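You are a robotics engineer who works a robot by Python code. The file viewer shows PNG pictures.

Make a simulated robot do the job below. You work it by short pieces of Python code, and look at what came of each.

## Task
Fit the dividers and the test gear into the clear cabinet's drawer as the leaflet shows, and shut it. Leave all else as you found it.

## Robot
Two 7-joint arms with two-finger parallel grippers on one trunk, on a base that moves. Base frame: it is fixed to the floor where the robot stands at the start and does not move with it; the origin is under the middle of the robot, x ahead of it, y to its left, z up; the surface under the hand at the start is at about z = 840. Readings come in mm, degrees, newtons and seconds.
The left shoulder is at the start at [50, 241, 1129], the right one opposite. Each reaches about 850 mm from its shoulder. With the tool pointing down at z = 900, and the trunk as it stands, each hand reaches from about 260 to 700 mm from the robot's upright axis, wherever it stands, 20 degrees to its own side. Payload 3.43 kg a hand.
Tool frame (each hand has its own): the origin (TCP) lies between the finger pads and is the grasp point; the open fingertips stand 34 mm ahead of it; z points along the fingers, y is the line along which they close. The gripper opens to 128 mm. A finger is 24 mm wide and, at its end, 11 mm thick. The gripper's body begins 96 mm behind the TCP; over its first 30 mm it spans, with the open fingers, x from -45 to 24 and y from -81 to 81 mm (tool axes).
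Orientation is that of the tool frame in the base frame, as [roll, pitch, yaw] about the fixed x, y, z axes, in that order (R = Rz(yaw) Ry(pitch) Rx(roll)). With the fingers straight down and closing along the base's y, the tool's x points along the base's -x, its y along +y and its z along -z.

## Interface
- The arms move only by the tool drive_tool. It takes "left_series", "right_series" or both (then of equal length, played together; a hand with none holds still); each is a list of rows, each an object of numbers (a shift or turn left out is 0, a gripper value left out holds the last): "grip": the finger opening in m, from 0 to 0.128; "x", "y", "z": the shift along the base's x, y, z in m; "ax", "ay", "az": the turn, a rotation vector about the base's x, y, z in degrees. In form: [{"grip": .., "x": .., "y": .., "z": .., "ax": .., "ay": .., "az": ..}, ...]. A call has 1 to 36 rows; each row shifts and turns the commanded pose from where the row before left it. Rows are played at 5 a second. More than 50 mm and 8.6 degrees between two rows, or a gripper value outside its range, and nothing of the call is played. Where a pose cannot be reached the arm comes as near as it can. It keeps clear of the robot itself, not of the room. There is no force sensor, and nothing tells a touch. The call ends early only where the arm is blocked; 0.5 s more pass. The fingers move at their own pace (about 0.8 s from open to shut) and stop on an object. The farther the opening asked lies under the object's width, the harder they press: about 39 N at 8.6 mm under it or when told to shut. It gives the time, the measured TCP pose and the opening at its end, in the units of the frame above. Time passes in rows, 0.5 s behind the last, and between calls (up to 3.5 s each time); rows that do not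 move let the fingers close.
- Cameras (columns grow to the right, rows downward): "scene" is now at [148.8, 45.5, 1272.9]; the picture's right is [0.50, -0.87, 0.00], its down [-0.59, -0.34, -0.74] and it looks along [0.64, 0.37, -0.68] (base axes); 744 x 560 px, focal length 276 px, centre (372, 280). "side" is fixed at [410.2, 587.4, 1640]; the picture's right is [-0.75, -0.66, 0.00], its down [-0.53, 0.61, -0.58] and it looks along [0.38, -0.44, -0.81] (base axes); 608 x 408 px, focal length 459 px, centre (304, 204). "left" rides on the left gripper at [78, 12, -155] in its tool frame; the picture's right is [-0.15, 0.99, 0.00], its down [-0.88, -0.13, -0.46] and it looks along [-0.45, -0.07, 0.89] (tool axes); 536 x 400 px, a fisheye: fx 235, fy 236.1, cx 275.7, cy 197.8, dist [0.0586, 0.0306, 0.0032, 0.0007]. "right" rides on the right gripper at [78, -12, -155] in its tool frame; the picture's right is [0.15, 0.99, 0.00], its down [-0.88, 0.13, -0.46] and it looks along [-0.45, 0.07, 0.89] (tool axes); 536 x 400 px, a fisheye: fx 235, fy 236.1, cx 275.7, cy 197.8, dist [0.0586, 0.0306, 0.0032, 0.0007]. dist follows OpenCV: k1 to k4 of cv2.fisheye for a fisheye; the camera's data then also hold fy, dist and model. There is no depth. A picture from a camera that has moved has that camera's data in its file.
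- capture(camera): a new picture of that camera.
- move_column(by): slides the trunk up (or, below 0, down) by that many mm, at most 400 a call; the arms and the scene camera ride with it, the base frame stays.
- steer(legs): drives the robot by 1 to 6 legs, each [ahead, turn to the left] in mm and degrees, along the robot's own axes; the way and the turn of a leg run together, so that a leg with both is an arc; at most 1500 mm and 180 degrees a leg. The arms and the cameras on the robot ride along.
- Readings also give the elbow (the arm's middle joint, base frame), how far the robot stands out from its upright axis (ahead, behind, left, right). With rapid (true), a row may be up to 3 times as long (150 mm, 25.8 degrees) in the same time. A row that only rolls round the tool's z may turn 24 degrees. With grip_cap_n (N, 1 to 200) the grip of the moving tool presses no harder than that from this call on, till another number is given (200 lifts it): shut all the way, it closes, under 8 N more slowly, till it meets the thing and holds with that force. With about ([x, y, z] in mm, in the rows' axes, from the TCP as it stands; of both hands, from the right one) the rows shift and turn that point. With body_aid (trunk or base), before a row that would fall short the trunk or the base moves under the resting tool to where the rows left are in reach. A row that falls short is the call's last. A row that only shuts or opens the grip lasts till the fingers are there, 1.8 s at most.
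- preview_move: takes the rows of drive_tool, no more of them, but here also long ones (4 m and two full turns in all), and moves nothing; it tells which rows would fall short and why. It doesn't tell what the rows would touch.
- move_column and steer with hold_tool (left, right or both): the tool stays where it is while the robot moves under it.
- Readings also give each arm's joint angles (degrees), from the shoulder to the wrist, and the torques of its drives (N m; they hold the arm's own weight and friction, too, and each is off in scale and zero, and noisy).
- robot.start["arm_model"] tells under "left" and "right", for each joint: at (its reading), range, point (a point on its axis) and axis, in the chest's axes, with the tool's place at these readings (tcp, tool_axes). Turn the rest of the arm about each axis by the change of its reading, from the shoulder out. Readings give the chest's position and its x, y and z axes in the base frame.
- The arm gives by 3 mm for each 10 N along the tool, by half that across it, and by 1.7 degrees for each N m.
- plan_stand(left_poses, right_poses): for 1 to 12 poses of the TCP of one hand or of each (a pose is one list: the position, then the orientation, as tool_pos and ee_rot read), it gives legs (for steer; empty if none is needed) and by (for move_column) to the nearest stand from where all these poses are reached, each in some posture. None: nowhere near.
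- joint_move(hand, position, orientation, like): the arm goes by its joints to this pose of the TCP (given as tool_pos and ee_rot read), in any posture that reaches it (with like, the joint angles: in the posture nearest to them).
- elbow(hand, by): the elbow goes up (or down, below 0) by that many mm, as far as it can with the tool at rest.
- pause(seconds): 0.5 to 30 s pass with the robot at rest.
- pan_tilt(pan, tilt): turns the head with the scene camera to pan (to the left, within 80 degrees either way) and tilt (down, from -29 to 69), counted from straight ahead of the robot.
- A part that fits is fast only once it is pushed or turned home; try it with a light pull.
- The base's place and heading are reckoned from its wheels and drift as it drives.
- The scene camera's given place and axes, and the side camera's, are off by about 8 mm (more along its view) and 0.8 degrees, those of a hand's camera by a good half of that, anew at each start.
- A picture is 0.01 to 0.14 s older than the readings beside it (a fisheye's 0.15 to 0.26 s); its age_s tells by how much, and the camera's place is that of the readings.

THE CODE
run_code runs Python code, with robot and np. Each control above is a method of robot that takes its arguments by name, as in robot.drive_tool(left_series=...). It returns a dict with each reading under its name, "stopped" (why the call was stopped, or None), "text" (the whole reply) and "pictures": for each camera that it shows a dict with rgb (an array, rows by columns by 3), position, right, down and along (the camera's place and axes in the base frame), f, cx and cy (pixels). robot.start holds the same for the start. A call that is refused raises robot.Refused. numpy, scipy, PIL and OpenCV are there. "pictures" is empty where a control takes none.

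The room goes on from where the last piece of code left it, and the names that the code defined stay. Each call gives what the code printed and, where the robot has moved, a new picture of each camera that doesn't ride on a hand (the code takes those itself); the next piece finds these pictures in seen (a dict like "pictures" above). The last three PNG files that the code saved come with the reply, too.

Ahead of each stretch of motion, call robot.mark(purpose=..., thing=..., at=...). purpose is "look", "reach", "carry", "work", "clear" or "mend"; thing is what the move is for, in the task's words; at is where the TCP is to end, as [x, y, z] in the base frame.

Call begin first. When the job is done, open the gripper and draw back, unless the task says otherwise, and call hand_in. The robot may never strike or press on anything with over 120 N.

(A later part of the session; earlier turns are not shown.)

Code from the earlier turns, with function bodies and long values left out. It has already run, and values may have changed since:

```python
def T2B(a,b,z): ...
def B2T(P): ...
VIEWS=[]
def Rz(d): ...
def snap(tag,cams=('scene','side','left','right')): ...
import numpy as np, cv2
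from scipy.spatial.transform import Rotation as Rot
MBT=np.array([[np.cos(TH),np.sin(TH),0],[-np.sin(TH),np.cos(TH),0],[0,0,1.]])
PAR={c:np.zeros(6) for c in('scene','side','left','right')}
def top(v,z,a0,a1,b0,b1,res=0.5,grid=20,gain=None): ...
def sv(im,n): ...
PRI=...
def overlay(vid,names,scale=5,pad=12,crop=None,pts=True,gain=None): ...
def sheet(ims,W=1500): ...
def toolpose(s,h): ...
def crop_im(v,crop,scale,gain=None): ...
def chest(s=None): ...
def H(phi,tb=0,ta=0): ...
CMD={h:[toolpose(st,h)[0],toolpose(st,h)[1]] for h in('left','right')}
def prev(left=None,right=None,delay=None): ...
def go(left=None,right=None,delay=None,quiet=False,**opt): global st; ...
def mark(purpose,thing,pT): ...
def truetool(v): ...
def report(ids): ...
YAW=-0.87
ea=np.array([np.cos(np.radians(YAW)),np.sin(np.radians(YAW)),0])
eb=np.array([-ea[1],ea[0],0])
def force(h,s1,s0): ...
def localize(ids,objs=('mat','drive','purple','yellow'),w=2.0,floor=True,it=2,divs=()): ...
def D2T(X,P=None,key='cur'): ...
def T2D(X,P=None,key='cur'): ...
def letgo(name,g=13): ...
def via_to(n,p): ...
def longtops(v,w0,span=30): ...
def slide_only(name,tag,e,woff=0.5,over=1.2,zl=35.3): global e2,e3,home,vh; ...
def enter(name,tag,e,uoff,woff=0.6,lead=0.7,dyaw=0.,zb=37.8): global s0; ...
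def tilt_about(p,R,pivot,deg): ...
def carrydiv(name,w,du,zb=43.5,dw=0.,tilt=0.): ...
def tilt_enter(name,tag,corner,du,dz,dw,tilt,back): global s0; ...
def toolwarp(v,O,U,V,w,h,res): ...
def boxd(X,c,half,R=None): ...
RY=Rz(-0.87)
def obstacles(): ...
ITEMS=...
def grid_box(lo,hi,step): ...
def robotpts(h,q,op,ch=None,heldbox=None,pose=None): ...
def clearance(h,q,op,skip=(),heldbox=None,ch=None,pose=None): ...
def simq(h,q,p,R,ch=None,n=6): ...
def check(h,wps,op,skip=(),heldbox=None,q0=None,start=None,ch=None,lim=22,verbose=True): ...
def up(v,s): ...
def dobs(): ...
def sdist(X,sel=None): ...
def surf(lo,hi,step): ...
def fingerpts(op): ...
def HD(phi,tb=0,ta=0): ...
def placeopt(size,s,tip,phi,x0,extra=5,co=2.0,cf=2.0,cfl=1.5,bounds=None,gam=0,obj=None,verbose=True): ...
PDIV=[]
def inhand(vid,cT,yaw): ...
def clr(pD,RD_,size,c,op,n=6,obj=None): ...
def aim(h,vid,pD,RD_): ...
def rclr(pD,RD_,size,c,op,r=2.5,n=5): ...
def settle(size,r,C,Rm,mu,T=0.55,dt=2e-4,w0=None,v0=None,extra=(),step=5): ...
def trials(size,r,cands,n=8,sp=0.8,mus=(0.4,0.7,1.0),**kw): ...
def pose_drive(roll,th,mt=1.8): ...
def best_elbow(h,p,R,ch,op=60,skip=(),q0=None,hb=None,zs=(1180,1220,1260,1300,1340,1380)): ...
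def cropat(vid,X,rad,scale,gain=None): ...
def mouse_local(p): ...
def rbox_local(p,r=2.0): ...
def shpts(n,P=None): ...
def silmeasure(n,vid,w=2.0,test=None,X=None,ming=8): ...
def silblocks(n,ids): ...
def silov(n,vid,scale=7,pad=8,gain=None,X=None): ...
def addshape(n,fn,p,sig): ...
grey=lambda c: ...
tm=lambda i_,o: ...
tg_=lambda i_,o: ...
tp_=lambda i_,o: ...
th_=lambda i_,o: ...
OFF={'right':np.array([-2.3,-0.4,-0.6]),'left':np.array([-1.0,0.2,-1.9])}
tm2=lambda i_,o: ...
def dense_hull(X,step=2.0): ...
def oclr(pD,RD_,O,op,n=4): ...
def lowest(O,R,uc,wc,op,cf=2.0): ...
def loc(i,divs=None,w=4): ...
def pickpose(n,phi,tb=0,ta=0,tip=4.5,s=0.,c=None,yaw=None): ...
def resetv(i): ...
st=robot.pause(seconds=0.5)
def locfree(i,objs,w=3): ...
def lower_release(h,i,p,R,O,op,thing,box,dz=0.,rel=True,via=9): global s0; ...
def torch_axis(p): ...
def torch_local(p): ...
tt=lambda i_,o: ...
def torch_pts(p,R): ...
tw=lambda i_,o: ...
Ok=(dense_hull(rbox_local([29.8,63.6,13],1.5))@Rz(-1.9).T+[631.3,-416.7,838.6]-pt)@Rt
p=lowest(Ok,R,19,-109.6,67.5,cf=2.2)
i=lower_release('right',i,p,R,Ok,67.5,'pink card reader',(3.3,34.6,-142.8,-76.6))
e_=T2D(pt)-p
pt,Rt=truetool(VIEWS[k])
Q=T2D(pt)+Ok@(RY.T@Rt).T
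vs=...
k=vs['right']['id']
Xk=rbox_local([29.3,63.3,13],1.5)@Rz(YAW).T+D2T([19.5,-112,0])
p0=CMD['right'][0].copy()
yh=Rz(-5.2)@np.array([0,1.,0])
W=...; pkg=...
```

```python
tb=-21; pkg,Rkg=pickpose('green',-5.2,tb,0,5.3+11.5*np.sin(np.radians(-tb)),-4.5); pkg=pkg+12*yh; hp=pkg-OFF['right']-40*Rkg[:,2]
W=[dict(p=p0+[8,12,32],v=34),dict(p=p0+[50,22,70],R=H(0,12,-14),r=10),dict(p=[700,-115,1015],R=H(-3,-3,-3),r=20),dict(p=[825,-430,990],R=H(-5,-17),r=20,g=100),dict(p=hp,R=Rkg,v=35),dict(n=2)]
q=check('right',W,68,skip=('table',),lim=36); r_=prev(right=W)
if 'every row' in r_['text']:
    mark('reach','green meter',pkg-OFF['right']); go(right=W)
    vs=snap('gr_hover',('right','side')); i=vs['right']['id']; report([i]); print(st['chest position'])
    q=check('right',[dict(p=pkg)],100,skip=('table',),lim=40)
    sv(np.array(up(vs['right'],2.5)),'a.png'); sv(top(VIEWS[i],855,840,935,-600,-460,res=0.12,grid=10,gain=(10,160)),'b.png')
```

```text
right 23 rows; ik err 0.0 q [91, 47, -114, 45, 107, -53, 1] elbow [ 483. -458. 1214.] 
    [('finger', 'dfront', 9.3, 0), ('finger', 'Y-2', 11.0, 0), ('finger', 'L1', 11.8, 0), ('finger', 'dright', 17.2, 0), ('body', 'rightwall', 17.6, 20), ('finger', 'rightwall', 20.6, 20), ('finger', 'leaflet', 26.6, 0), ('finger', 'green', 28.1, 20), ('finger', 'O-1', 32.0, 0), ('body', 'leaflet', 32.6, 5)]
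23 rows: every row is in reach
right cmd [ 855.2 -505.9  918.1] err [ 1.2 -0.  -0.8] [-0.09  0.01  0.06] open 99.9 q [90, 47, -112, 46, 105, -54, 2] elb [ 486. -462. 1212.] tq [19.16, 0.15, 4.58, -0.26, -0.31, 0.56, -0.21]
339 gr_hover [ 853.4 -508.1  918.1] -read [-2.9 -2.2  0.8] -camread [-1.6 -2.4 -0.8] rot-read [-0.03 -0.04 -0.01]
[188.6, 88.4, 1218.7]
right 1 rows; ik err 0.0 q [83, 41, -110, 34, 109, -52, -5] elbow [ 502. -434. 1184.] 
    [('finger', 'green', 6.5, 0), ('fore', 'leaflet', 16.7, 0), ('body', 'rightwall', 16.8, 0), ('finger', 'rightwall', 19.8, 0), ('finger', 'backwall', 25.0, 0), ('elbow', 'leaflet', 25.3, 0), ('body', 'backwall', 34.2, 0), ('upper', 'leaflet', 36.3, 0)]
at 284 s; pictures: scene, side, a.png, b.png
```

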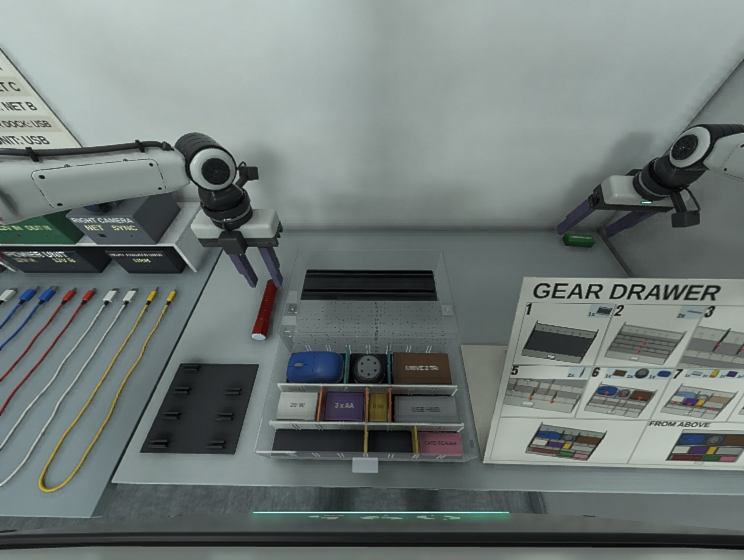

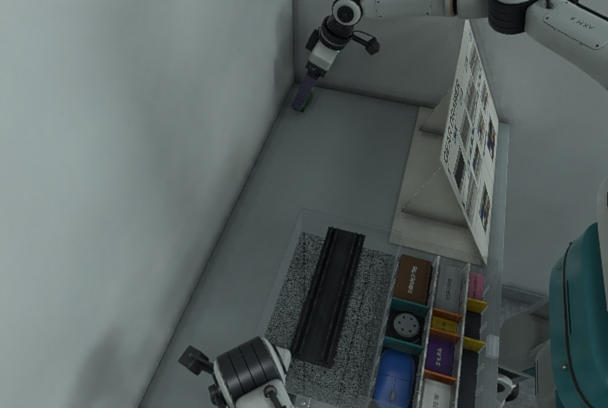

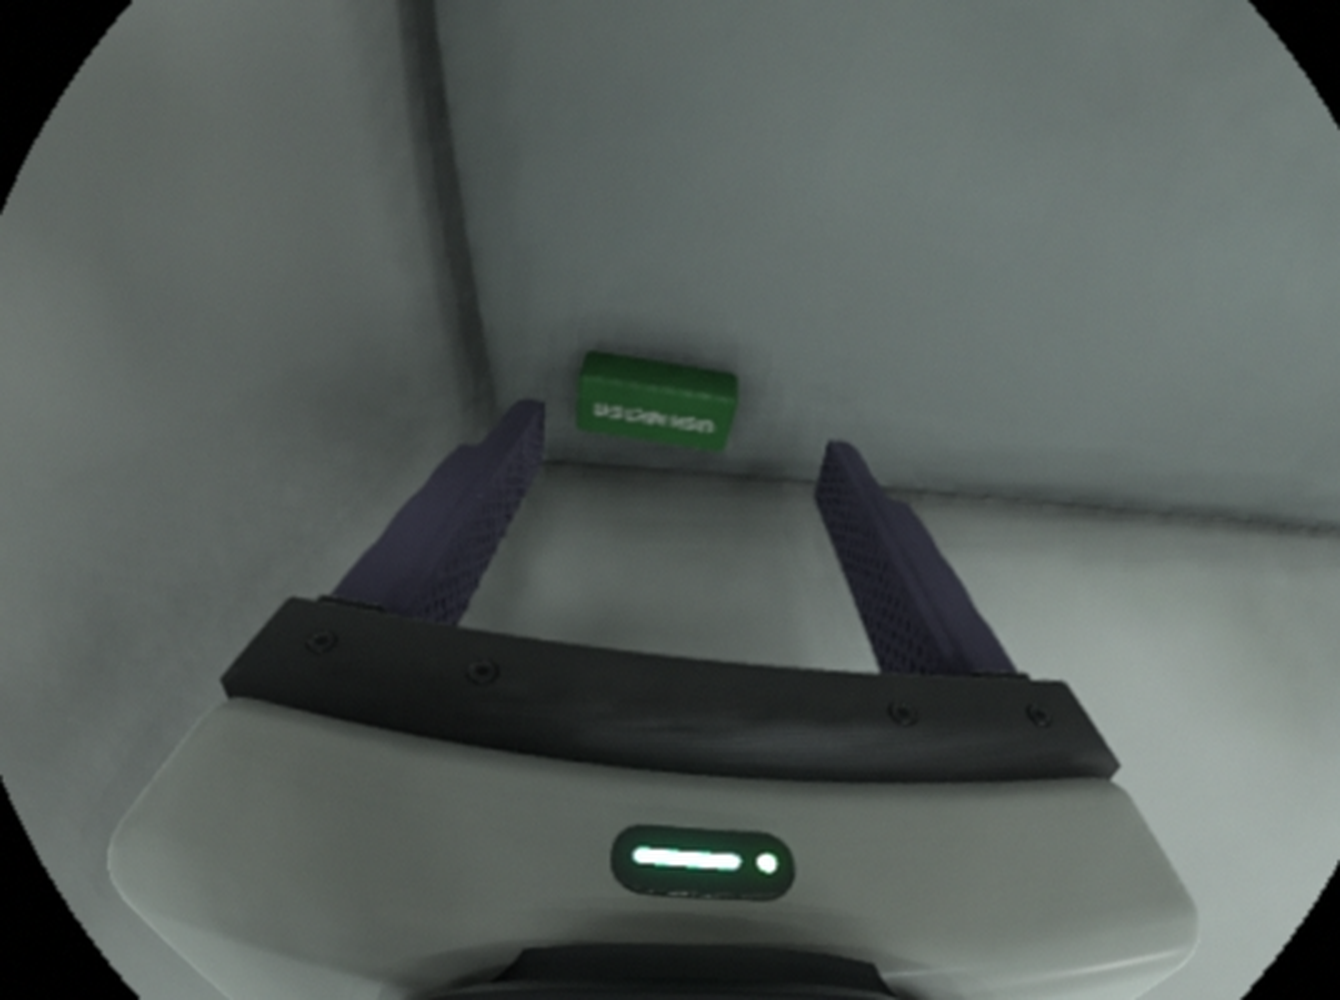

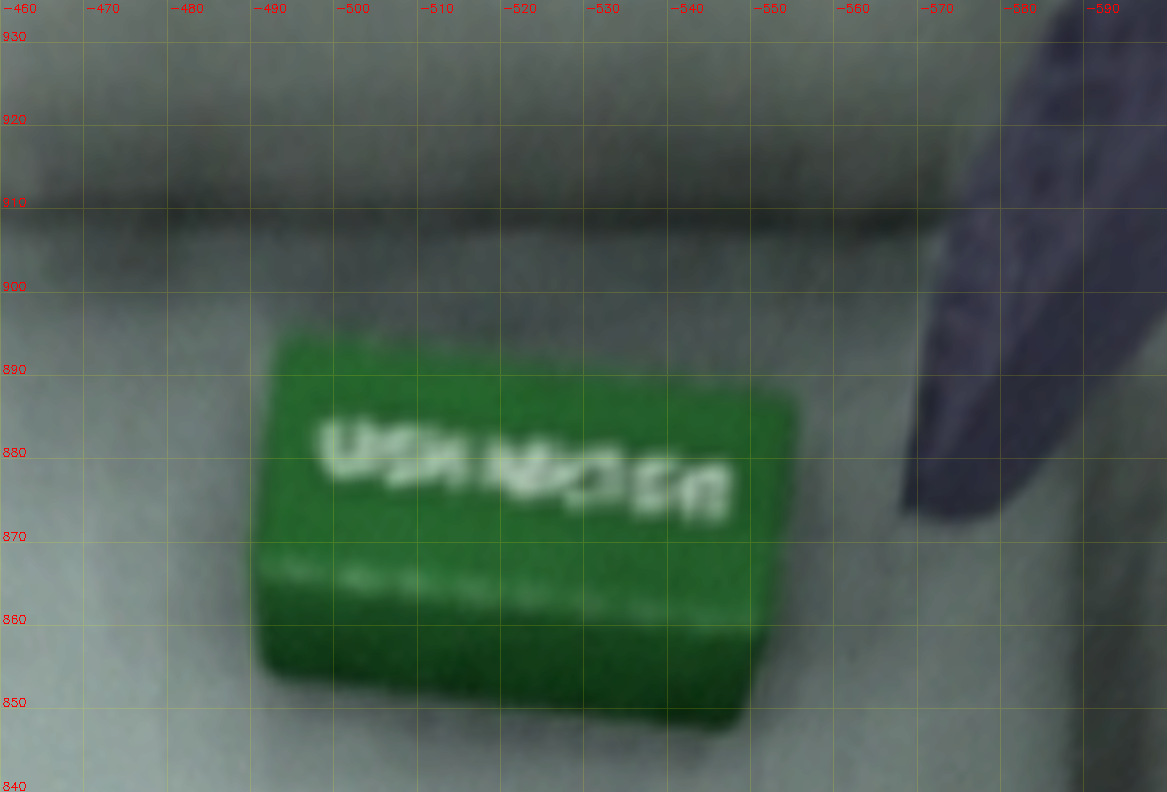

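```python
ITEMS['green']=((875.8,-522.5),(29.5,63,18),-6.3); yh=Rz(-6.3)@np.array([0,1.,0])
pkg,Rkg=pickpose('green',-6.3,tb,0,6.5+11.5*np.sin(np.radians(-tb)),-4.5); pkg=pkg+9*yh; pkc=pkg-np.array([-1.8,-2.2,-0.5])
st=robot.elbow(hand='right',by=24); print(st['stopped'],np.round(st['right_joint angles']),np.round(B2T(st['right_elbow'])))
W=[dict(p=pkc-13*Rkg[:,2],R=Rkg,v=30),dict(p=pkc,v=13),dict(n=2)]
q=check('right',W,100,skip=('table',),lim=40); r_=prev(right=W); s0=st
if 'every row' in r_['text']:
    go(right=W); print('force',np.round(force('right',st,s0),1))
    v0=snap('gr_pre',('right',))['right']['id']
    go(right=[dict(g=52)],grip_cap_n=25)
    ig=snap('gr_grip',('right',))['right']['id']; report([v0,ig])
    sv(np.vstack([top(VIEWS[k],856.6,840,905,-580,-450,res=0.1,grid=10,gain=(10,160)) for k in(v0,ig)]),'b.png')
```

```text
None [  97.   44. -132.   46.  121.  -48.   -1.] [ 491. -451. 1236.]
right 4 rows; ik err 0.0 q [87, 38, -127, 31, 127, -49, -8] elbow [ 512. -422. 1196.] 
    [('finger', 'green', 7.1, 1), ('body', 'rightwall', 13.2, 1), ('finger', 'rightwall', 16.1, 1), ('finger', 'backwall', 20.3, 1), ('fore', 'leaflet', 29.1, 3), ('body', 'backwall', 30.2, 1), ('elbow', 'leaflet', 32.3, 2)]
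4 rows: every row is in reach
right cmd [ 870.9 -510.5  881.5] err [0.1 2.  0.4] [-0.08  0.11  0.06] open 99.9 q [87, 39, -122, 31, 122, -50, -7] elb [ 511. -423. 1193.] tq [19.76, 1.12, 2.71, -1.02, -0.33, 0.81, -0.15]
force [ 1.3 -0.5 -1.2  0.  -0.  -0.1]
right cmd [ 870.9 -510.5  881.5] err [0.2 2.4 0.3] [-0.08  0.11  0.06] open 63.2 q [87, 39, -122, 31, 121, -50, -7] elb [ 511. -423. 1193.] tq [19.7, 1.25, 3.03, -1.5, -0.29, 0.66, -0.21]
341 gr_pre [ 868.4 -510.9  882.1] -read [-2.7 -2.4  0.2] -camread [-1.9 -2.3 -0.2] rot-read [-0.02 -0.03 -0.03]
342 gr_grip [ 868.5 -510.5  882. ] -read [-2.7 -2.5  0.2] -camread [-1.9 -2.2 -0.2] rot-read [-0.04 -0.04 -0.03]
at 288 s; pictures: scene, side, b.png
```

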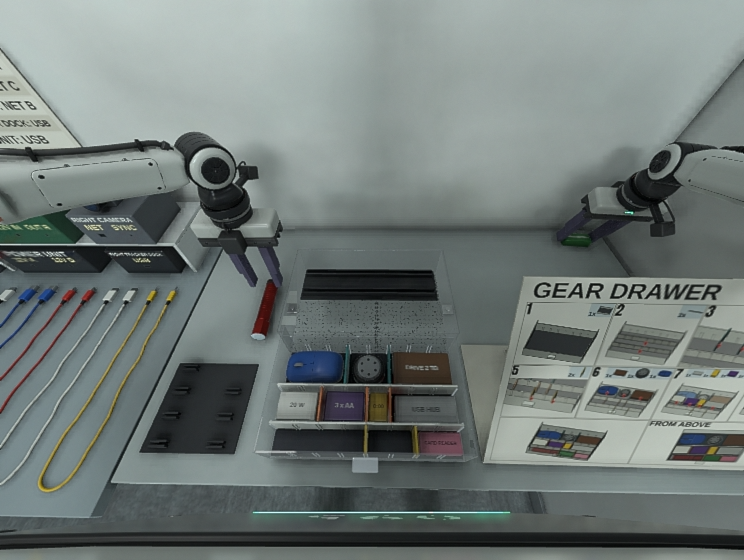

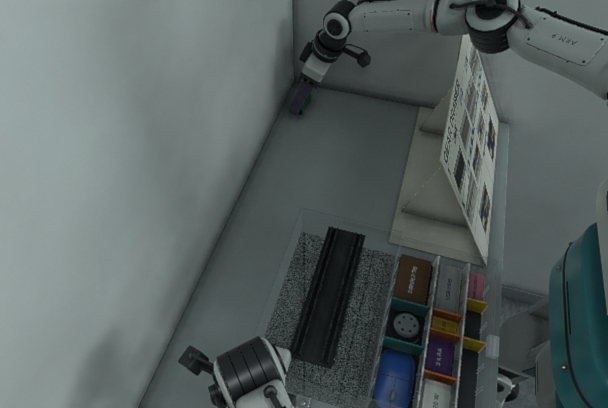

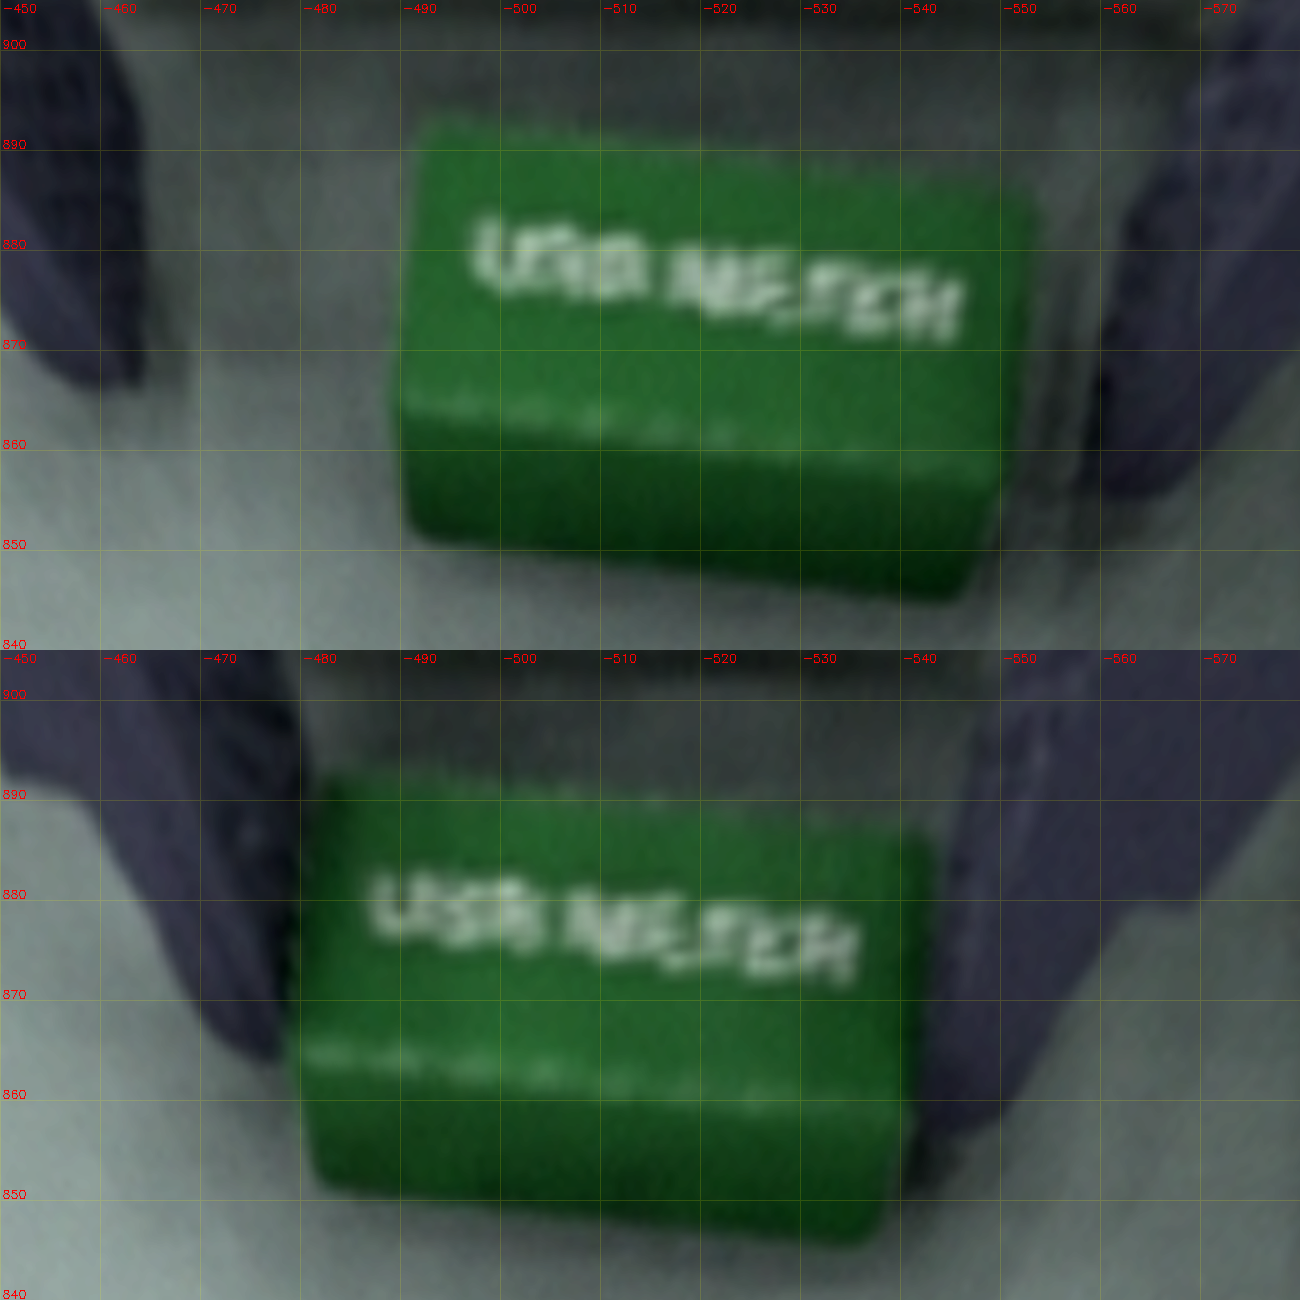

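```python
pt,Rt=truetool(VIEWS[ig])
Og=(dense_hull(rbox_local([29.6,63.2,18],2))@Rz(-5.9).T+[875.2,-510.9,838.6]-pt)@Rt; Og[:,1]-=(Og[:,1].max()+Og[:,1].min())/2; print(Og.min(0),Og.max(0))
Rg=H(0,-20.5); pg=lowest(Og,Rg,19,-36.4,67.5,cf=2.2); Q=pg+Og@Rg.T; print(pg,oclr(pg,Rg,Og,67.5),Q.min(0),Q.max(0))
for dz in(10,20,30,40,50): print(dz,oclr(pg+[0,0,dz],Rg,Og,63,2))
PDg=D2T(pg); RDg=RY@Rg; p0=CMD['right'][0].copy(); wait=PDg+[126,0,72]
W=[dict(p=p0-25*Rkg[:,2],v=25),dict(p=[835,-460,975],r=12),dict(p=[790,-170,1010],R=RDg,r=20),dict(p=[715,-50,1010],r=20),dict(p=wait,v=40)]
ITEMS.pop('green'); q=check('right',W,63,heldbox=grid_box(Og.min(0),Og.max(0),8),skip=('table',),lim=45); r_=prev(right=W)
print(wait, robot.plan_stand.__doc__)
pb=lambda p_,R_:list(map(float,np.r_[T2B(p_),Rot.from_matrix(MBT.T@R_).as_euler('xyz',degrees=True)]))
r2=robot.plan_stand(right_poses=[pb(PDg,RDg),pb(PDg+[0,0,30],RDg)]); print(r2['text'])
```

```text
[-10.53376401 -31.69658164  21.33211403] [22.63274952 31.69658164 47.76877222]
[ 12.56657142 -36.4         78.25      ] ([('rib', 1.9), ('rib', 1.9), ('rib', 2.8), ('rib', 2.8)], [('f:Y-2', 2.4), ('f:Y0', 2.4), ('f:front', 3.7)]) [  3.95839742 -68.09658164  34.60087269] [34.04160258 -4.70341836 52.93709487]
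10 ([('front', 4.0), ('Y-2', 6.5)], [('f:front', 7.2), ('f:Y0', 12.4), ('f:Y-2', 12.4)])
20 ([('front', 4.0), ('Y-2', 15.5)], [('f:front', 10.7), ('f:Y0', 22.4), ('f:Y-2', 22.4)])
30 ([('front', 4.0), ('Y-2', 25.2)], [('f:front', 14.2), ('f:Y0', 32.4), ('f:Y-2', 32.4)])
40 ([('front', 8.3), ('Y-2', 35.0)], [('f:front', 19.5), ('f:Y0', 42.4), ('f:Y-2', 42.4)])
50 ([('front', 17.4), ('Y-2', 44.9)], [('f:front', 27.5), ('f:Y0', 52.4), ('f:Y-2', 52.4)])
right 20 rows; ik err 0.0 q [132, 3, -121, 128, 91, -54, 120] elbow [ 496. -246. 1418.] 
    [('body', 'rightwall', 13.6, 0), ('held', 'rack', 17.3, 16), ('held', 'backwall', 24.0, 0), ('finger', 'backwall', 26.5, 0), ('held', 'cabinet', 26.8, 18), ('finger', 'rack', 34.0, 16), ('body', 'backwall', 34.6, 0), ('finger', 'rightwall', 35.0, 0), ('fore', 'leaflet', 35.3, 0), ('held', 'dback', 38.1, 18), ('wrist', 'rightwall', 42.0, 0), ('finger', 'cabinet', 43.0, 18)]
20 rows: every row is in reach
[546.36384383 -24.27169675 997.53211913] None
Traceback (most recent call last):
  File "code153", line 10, in <module>
    r2=robot.plan_stand(right_poses=[pb(PDg,RDg),pb(PDg+[0,0,30],RDg)]); print(r2['text'])
                                     ~~^^^^^^^^^
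  File "code153", line 9, in <lambda>
    pb=lambda p_,R_:list(map(float,np.r_[T2B(p_),Rot.from_matrix(MBT.T@R_).as_euler('xyz',degrees=True)]))
                                         ~~~^^^^
TypeError: T2B() missing 2 required positional arguments: 'b' and 'z'
at 288 s; pictures: scene, side
```

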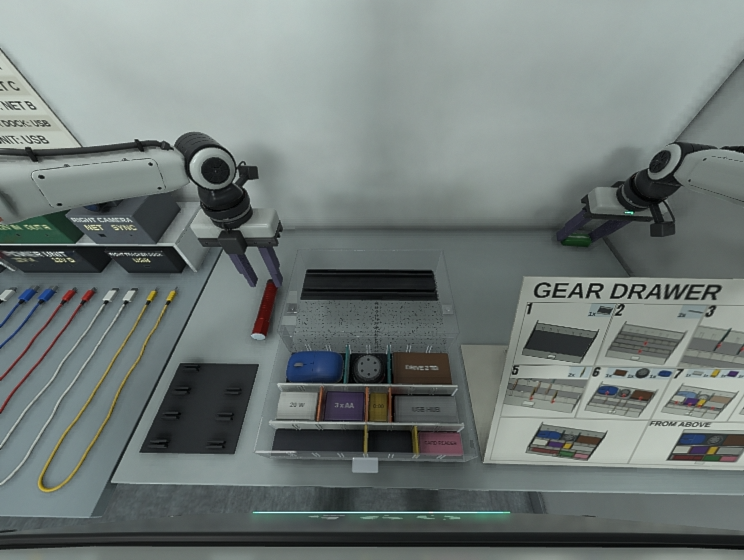

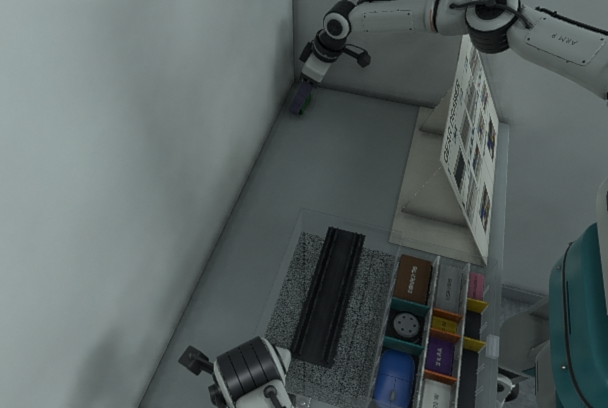

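```python
res={}
for d_ in(100,115):
    res[d_]=prev(right=W[:-1]+[dict(p=PDg+[d_+3,0,72],v=40),dict(p=PDg+[d_-2,0,30]),dict(p=PDg+[d_-2,0,-1])])['text']
back=115 if 'every row' in res[115] else None
if 'every row' in res[100]: back=105
print('step back',back)
if back:
    wait=PDg+[back+4,0,72]; W[-1]=dict(p=wait,v=40)
    mark('carry','green meter',PDg); go(right=W)
```

```text
22 rows: every row is in reach
22 rows: every row is in reach
step back 105
right cmd [529.4 -24.3 997.5] err [-0.9  1.8  0.9] [-0.09  0.    0.53] open 63.2 q [120, 8, -111, 130, 85, -69, 122] elb [ 529. -269. 1368.] tq [12.23, 2.85, 4.71, -0.28, -0.52, -0.04, -0.2]
at 293 s; pictures: scene, side
```

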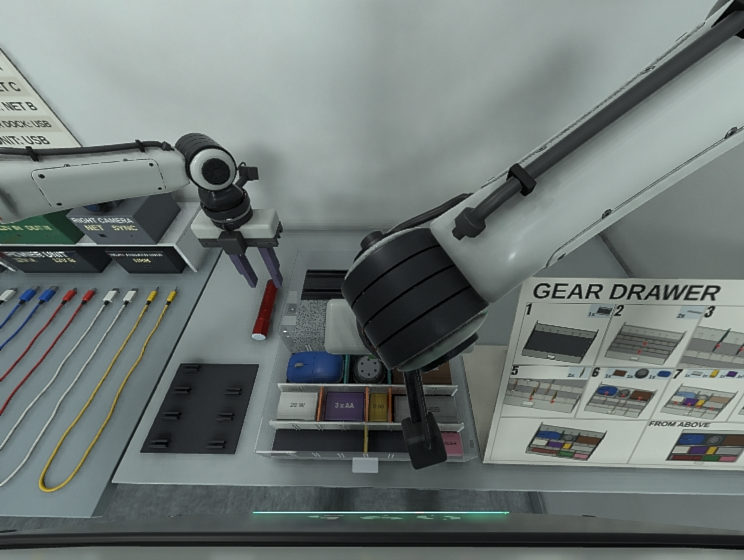

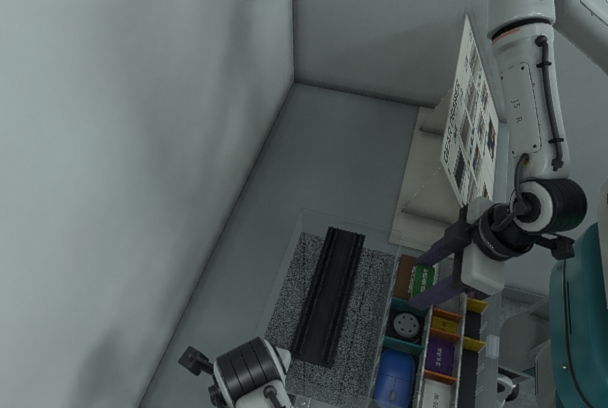

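```python
sB=st; vsB=snap('preC',('scene','left'))
st=robot.steer(legs=[[-105,0]],hold_tool='left'); print(st['stopped'],st['robot x, y, heading'],sB['robot x, y, heading'])
dC=chest()[0]-chest(sB)[0]; print('chest',dC)
for h in('left','right'): print(h,np.round(toolpose(st,h)[0]-toolpose(sB,h)[0],1),np.round(st[h+'_joint angles']),np.round(Rot.from_matrix(toolpose(st,h)[1]@CMD[h][1].T).as_rotvec(degrees=True),2))
db=MBT@np.r_[np.array(st['robot x, y, heading'][:2])-sB['robot x, y, heading'][:2],0]; print('base',db)
st=robot.pause(seconds=0.5)
STAND=3; PAR['stand3']=PAR['stand2'].copy(); PRI['stand3']=(PAR['stand2'].copy(),np.array([3,3,.6]))
vs=snap('C')
sv(np.array(up(vs['right'],2.5)),'a.png'); sv(np.array(up(vs['left'],2.5)),'b.png')
```

```text
None [91.9, 41.8, 25.9] [190.0, 84.4, 25.9]
chest [-106.44004736   -0.34105309    0.4       ]
left [-3.4  0.1  0.2] [  87.   22. -101.   49.   96.  -80. -154.] [-0.1  0.2  0.1]
right [-1.05e+02 -1.00e-01 -1.10e+00] [ 120.    8. -111.  130.   85.  -69.  122.] [-0.19  0.2   0.5 ]
base [-106.8543743     4.52909406    0.        ]
at 296 s; pictures: scene, side, a.png, b.png
```

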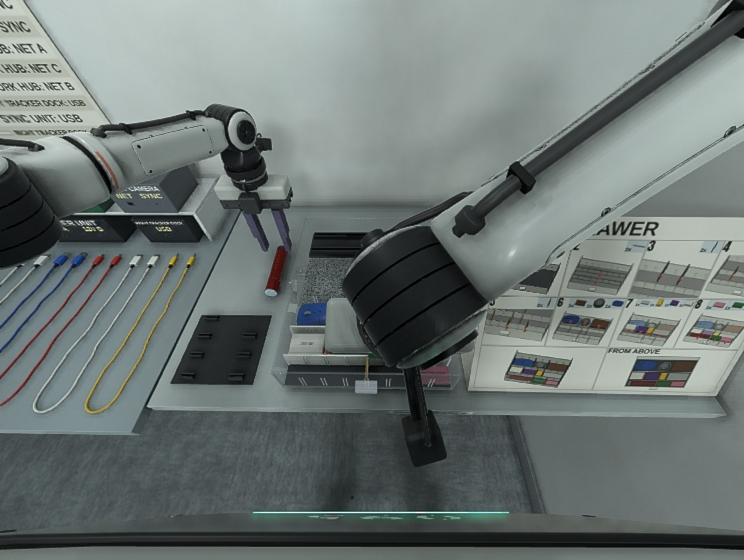

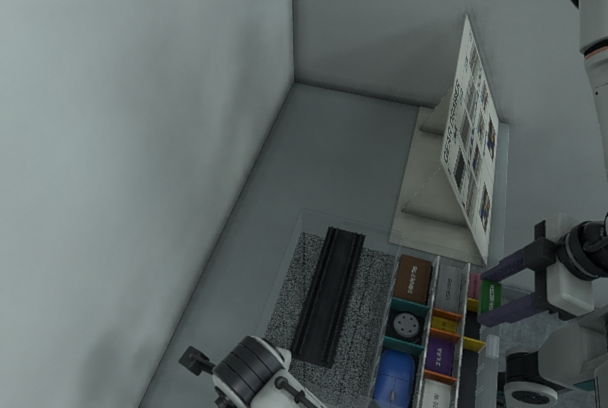

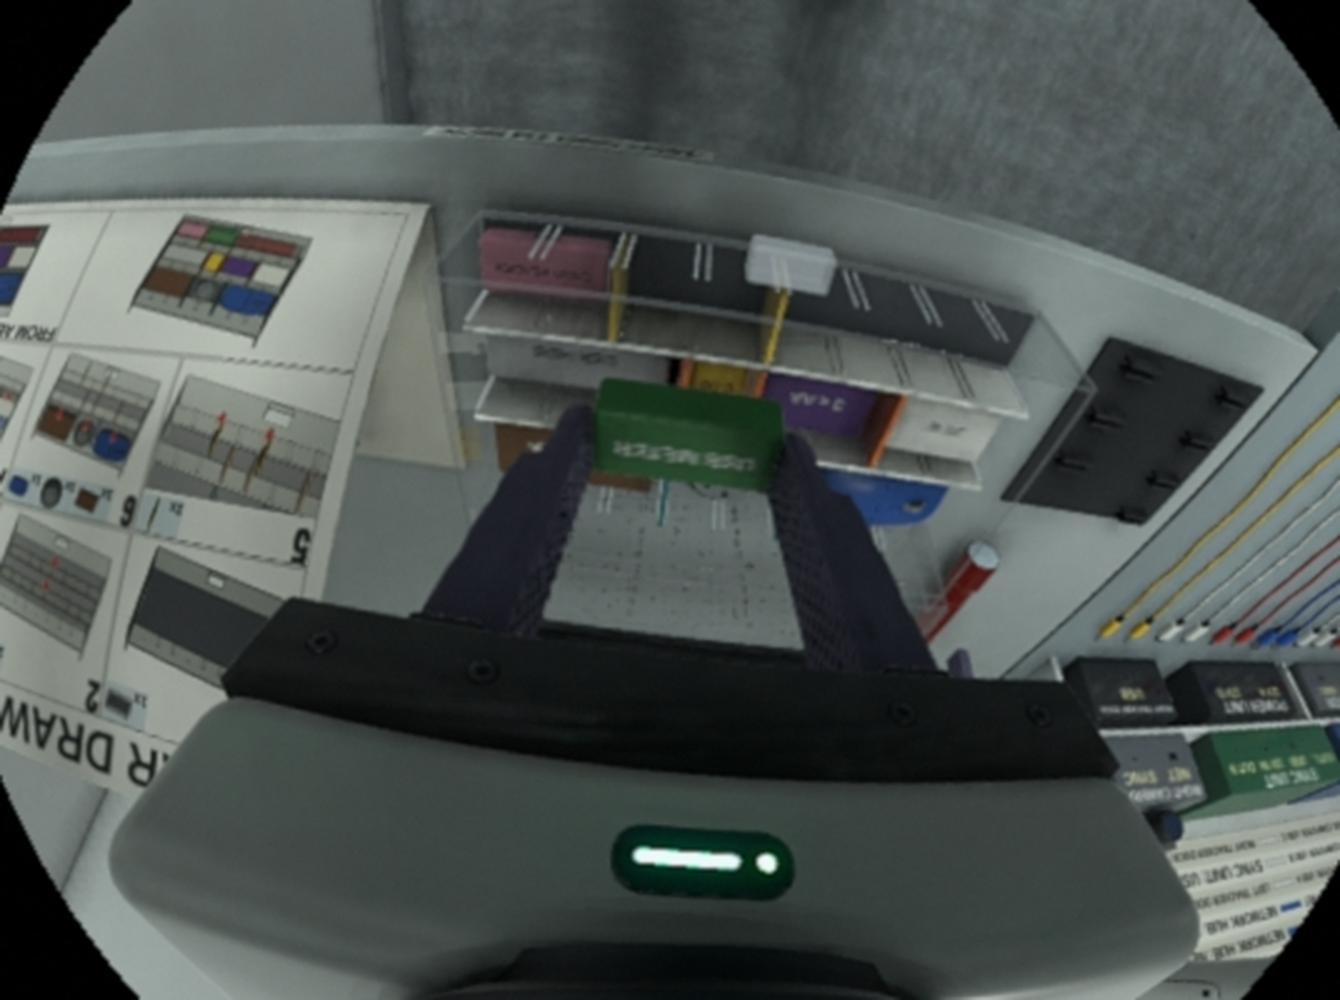

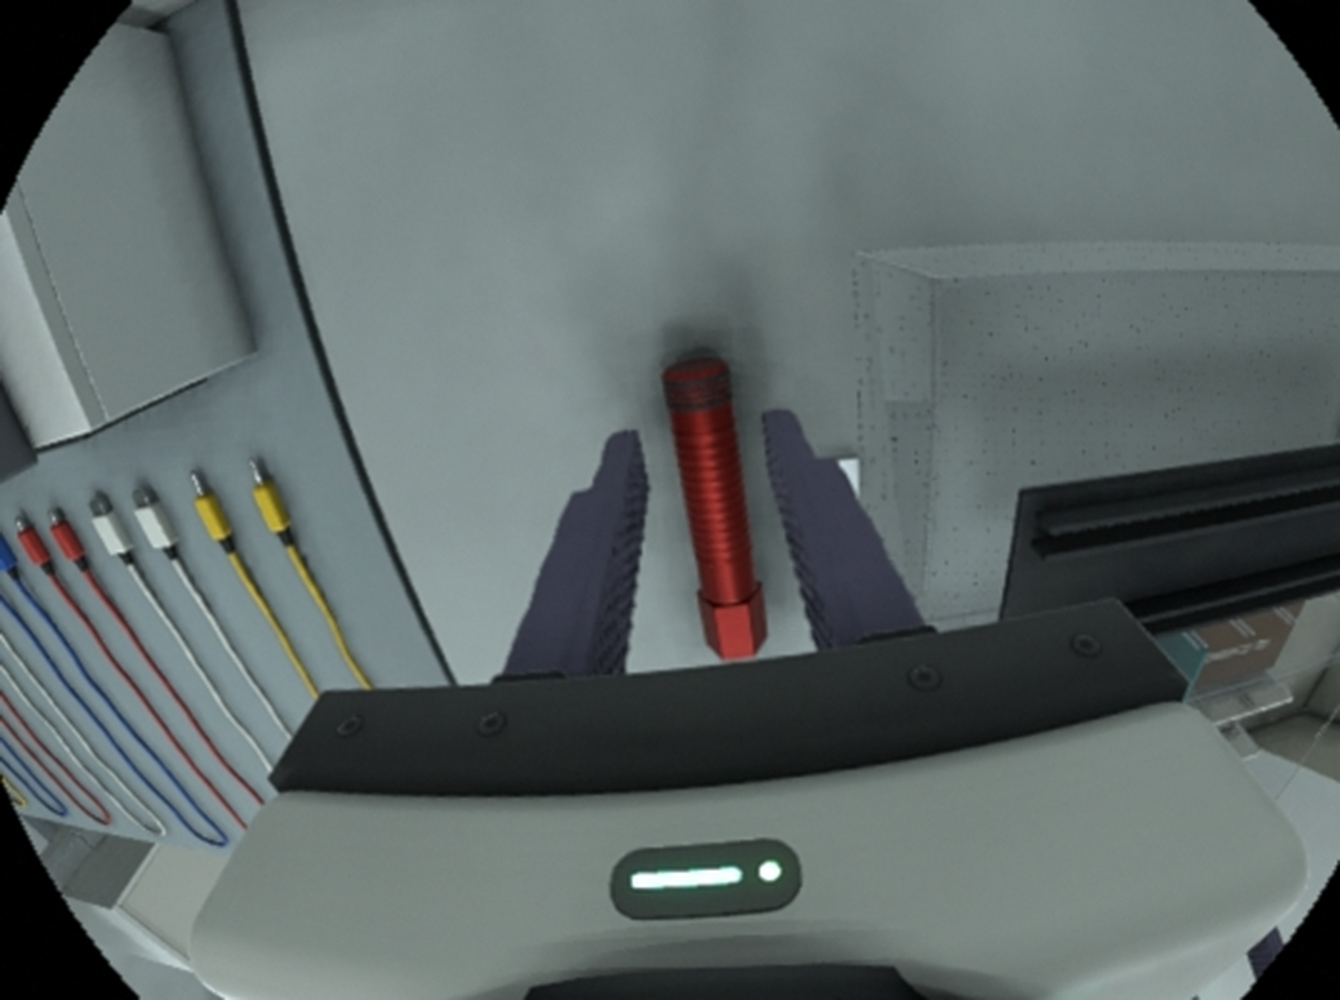

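```python
print('read right',toolpose(st,'right')[0],'left',toolpose(st,'left')[0])
pr_,Rr_=toolpose(st,'right')
print(np.round(Rot.from_matrix(Rr_@CMD['right'][1].T).as_rotvec(degrees=True),2))
CMD['right'][0]=CMD['right'][0]+np.array([-105.5,0,0])
CMD['left'][0]=CMD['left'][0]+np.array([-3.0,0,0])
pt,Rt=loc(348)
print('true D',T2D(pt),'target',pg, 'delta',pg-T2D(pt))
print(oclr(T2D(pt),RY.T@Rt,Og,67.5))
im=overlay(348,PDIV,scale=3,crop=(60,0,500,400))
sv(im,'a.png'); sv(np.array(up(vs['side'],2)),'b.png'); sv(np.array(up(vs['scene'],2)),'c.png')
```

```text
read right [423.93561803 -22.53978186 997.2       ] left [716.91284209 228.94714857 913.9       ]
[-0.19  0.2   0.5 ]
348 C [422.6 -23.6 996.6] -read [-1.4 -1.1 -0.6] -camread [-0.1 -1.4 -2.5] rot-read [ 0.12  0.03 -0.05]
true-cmd [-1.3  0.7 -0.9] [-0.06  0.23  0.45]
true D [ 14.74844633 -35.71266321 149.36370362] target [ 12.56657142 -36.4         78.25      ] delta [ -2.18187491  -0.68733679 -71.11370362]
([('front', 38.3), ('L1', 65.8), ('Y0', 65.9), ('Y-2', 66.0)], [('f:front', 47.5), ('f:Y0', 73.4), ('f:Y-2', 73.5)])
at 296 s; pictures: a.png, b.png, c.png
```

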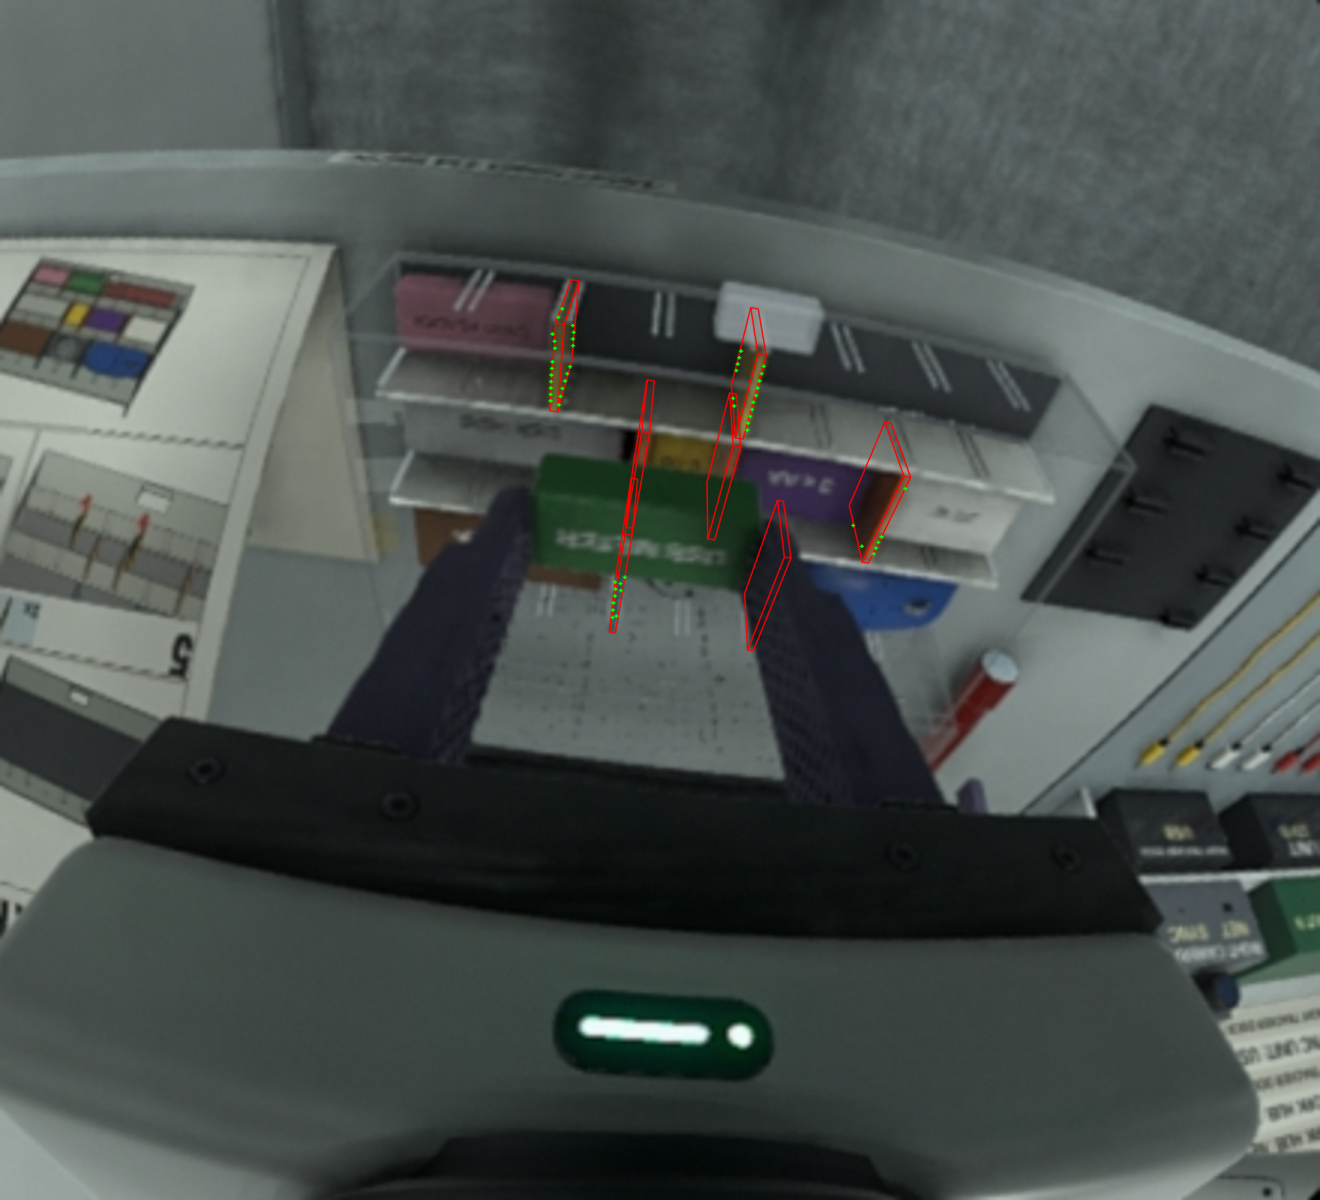

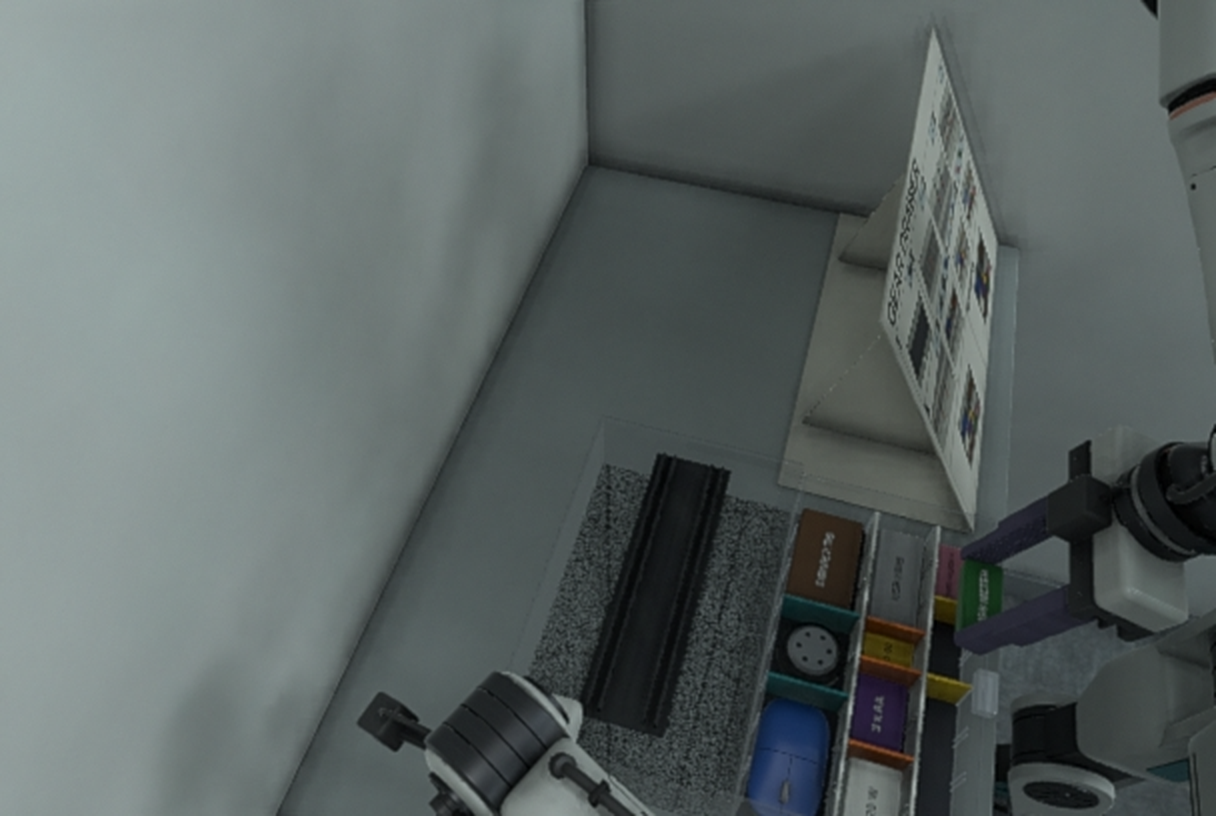

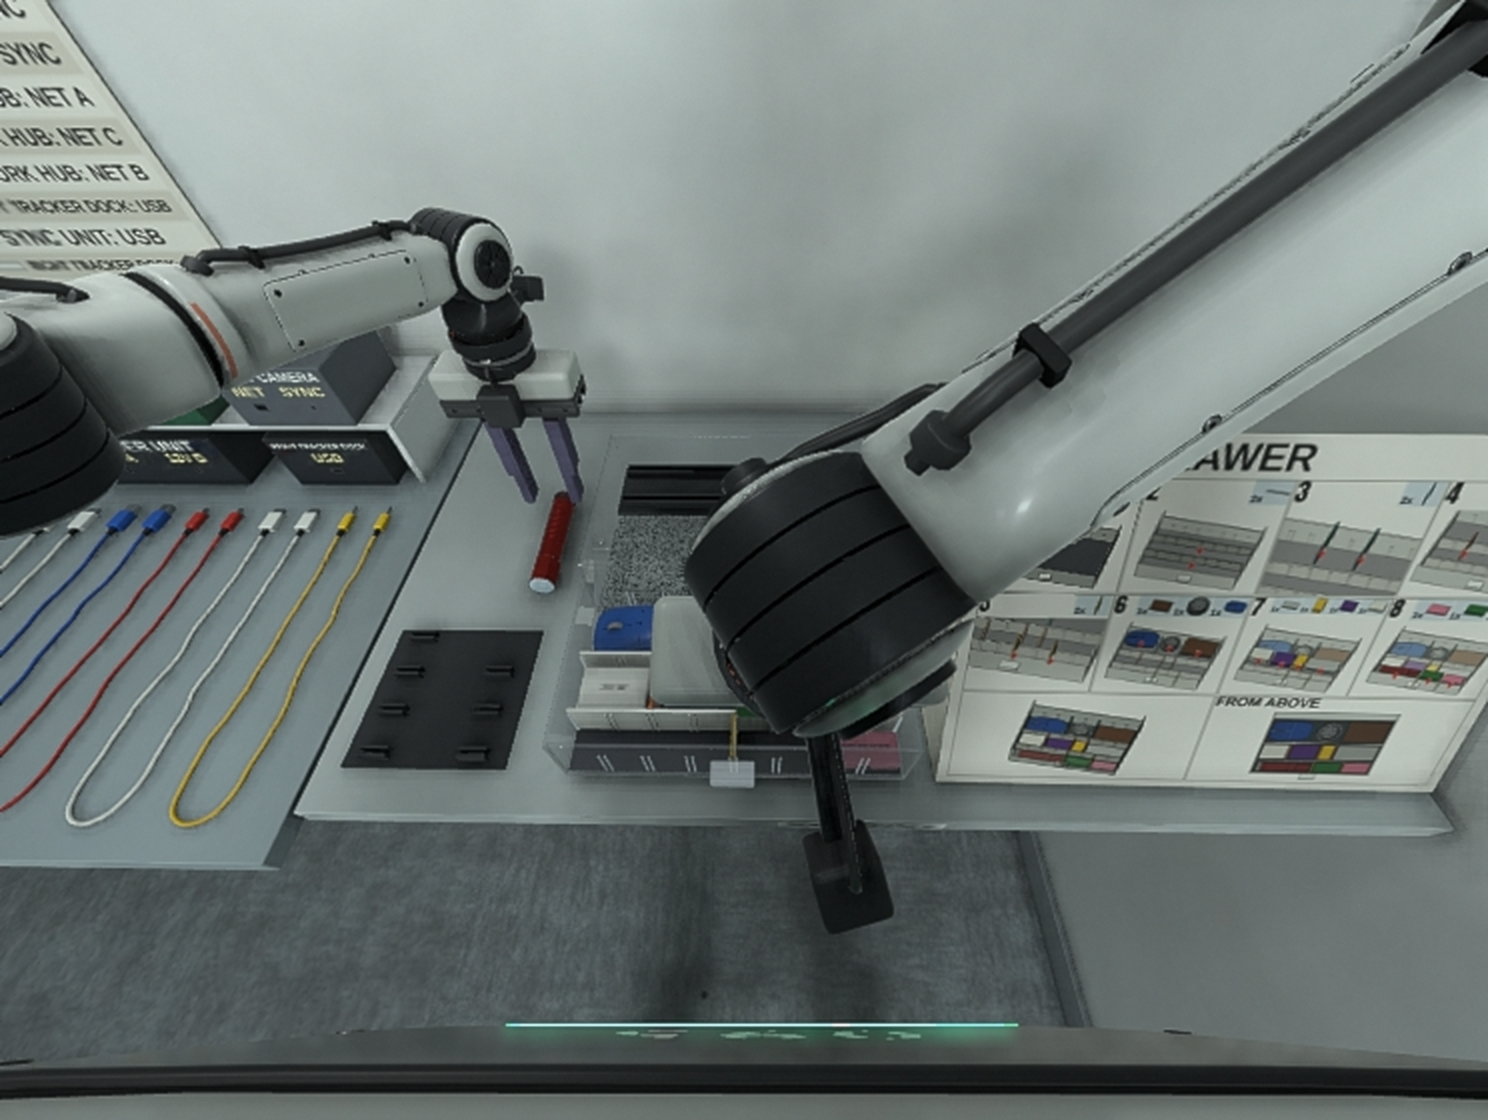

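```python
print(PDIV)
print([k for k in OBJ] if 'OBJ' in globals() else '')
resetv(348)
pt,Rt=loc(348,divs=list(PDIV)+['L1n','L2o'])
print('true D',T2D(pt),'delta',pg-T2D(pt))
im=overlay(348,list(PDIV)+['L1n','L2o'],scale=5,crop=(170,60,450,240))
sv(im,'a.png')
pa,Ra=aim('right',348,pg,Rg)
print(pa, CMD['right'][0])
prev(right=[dict(p=pa+[0,0,38],R=Ra,v=20),dict(p=pa,v=12)])
```

```text
['pT1', 'pT-1', 'pO2', 'pO0', 'pO-1', 'pY0', 'pY-2']

348 C [422.9 -23.7 996.7] -read [-1.  -1.2 -0.5] -camread [ 0.3 -1.5 -2.5] rot-read [ 0.2  -0.09 -0.14]
true-cmd [-0.9  0.5 -0.9] [0.01 0.11 0.36]
true D [ 15.12288512 -35.82388105 149.39130846] delta [ -2.5563137   -0.57611895 -71.14130846]
[421.29918108 -24.80943066 926.39081067] [423.86384383 -24.27169675 997.53211913]
6 rows: every row is in reach
at 296 s; pictures: scene, side, a.png
```

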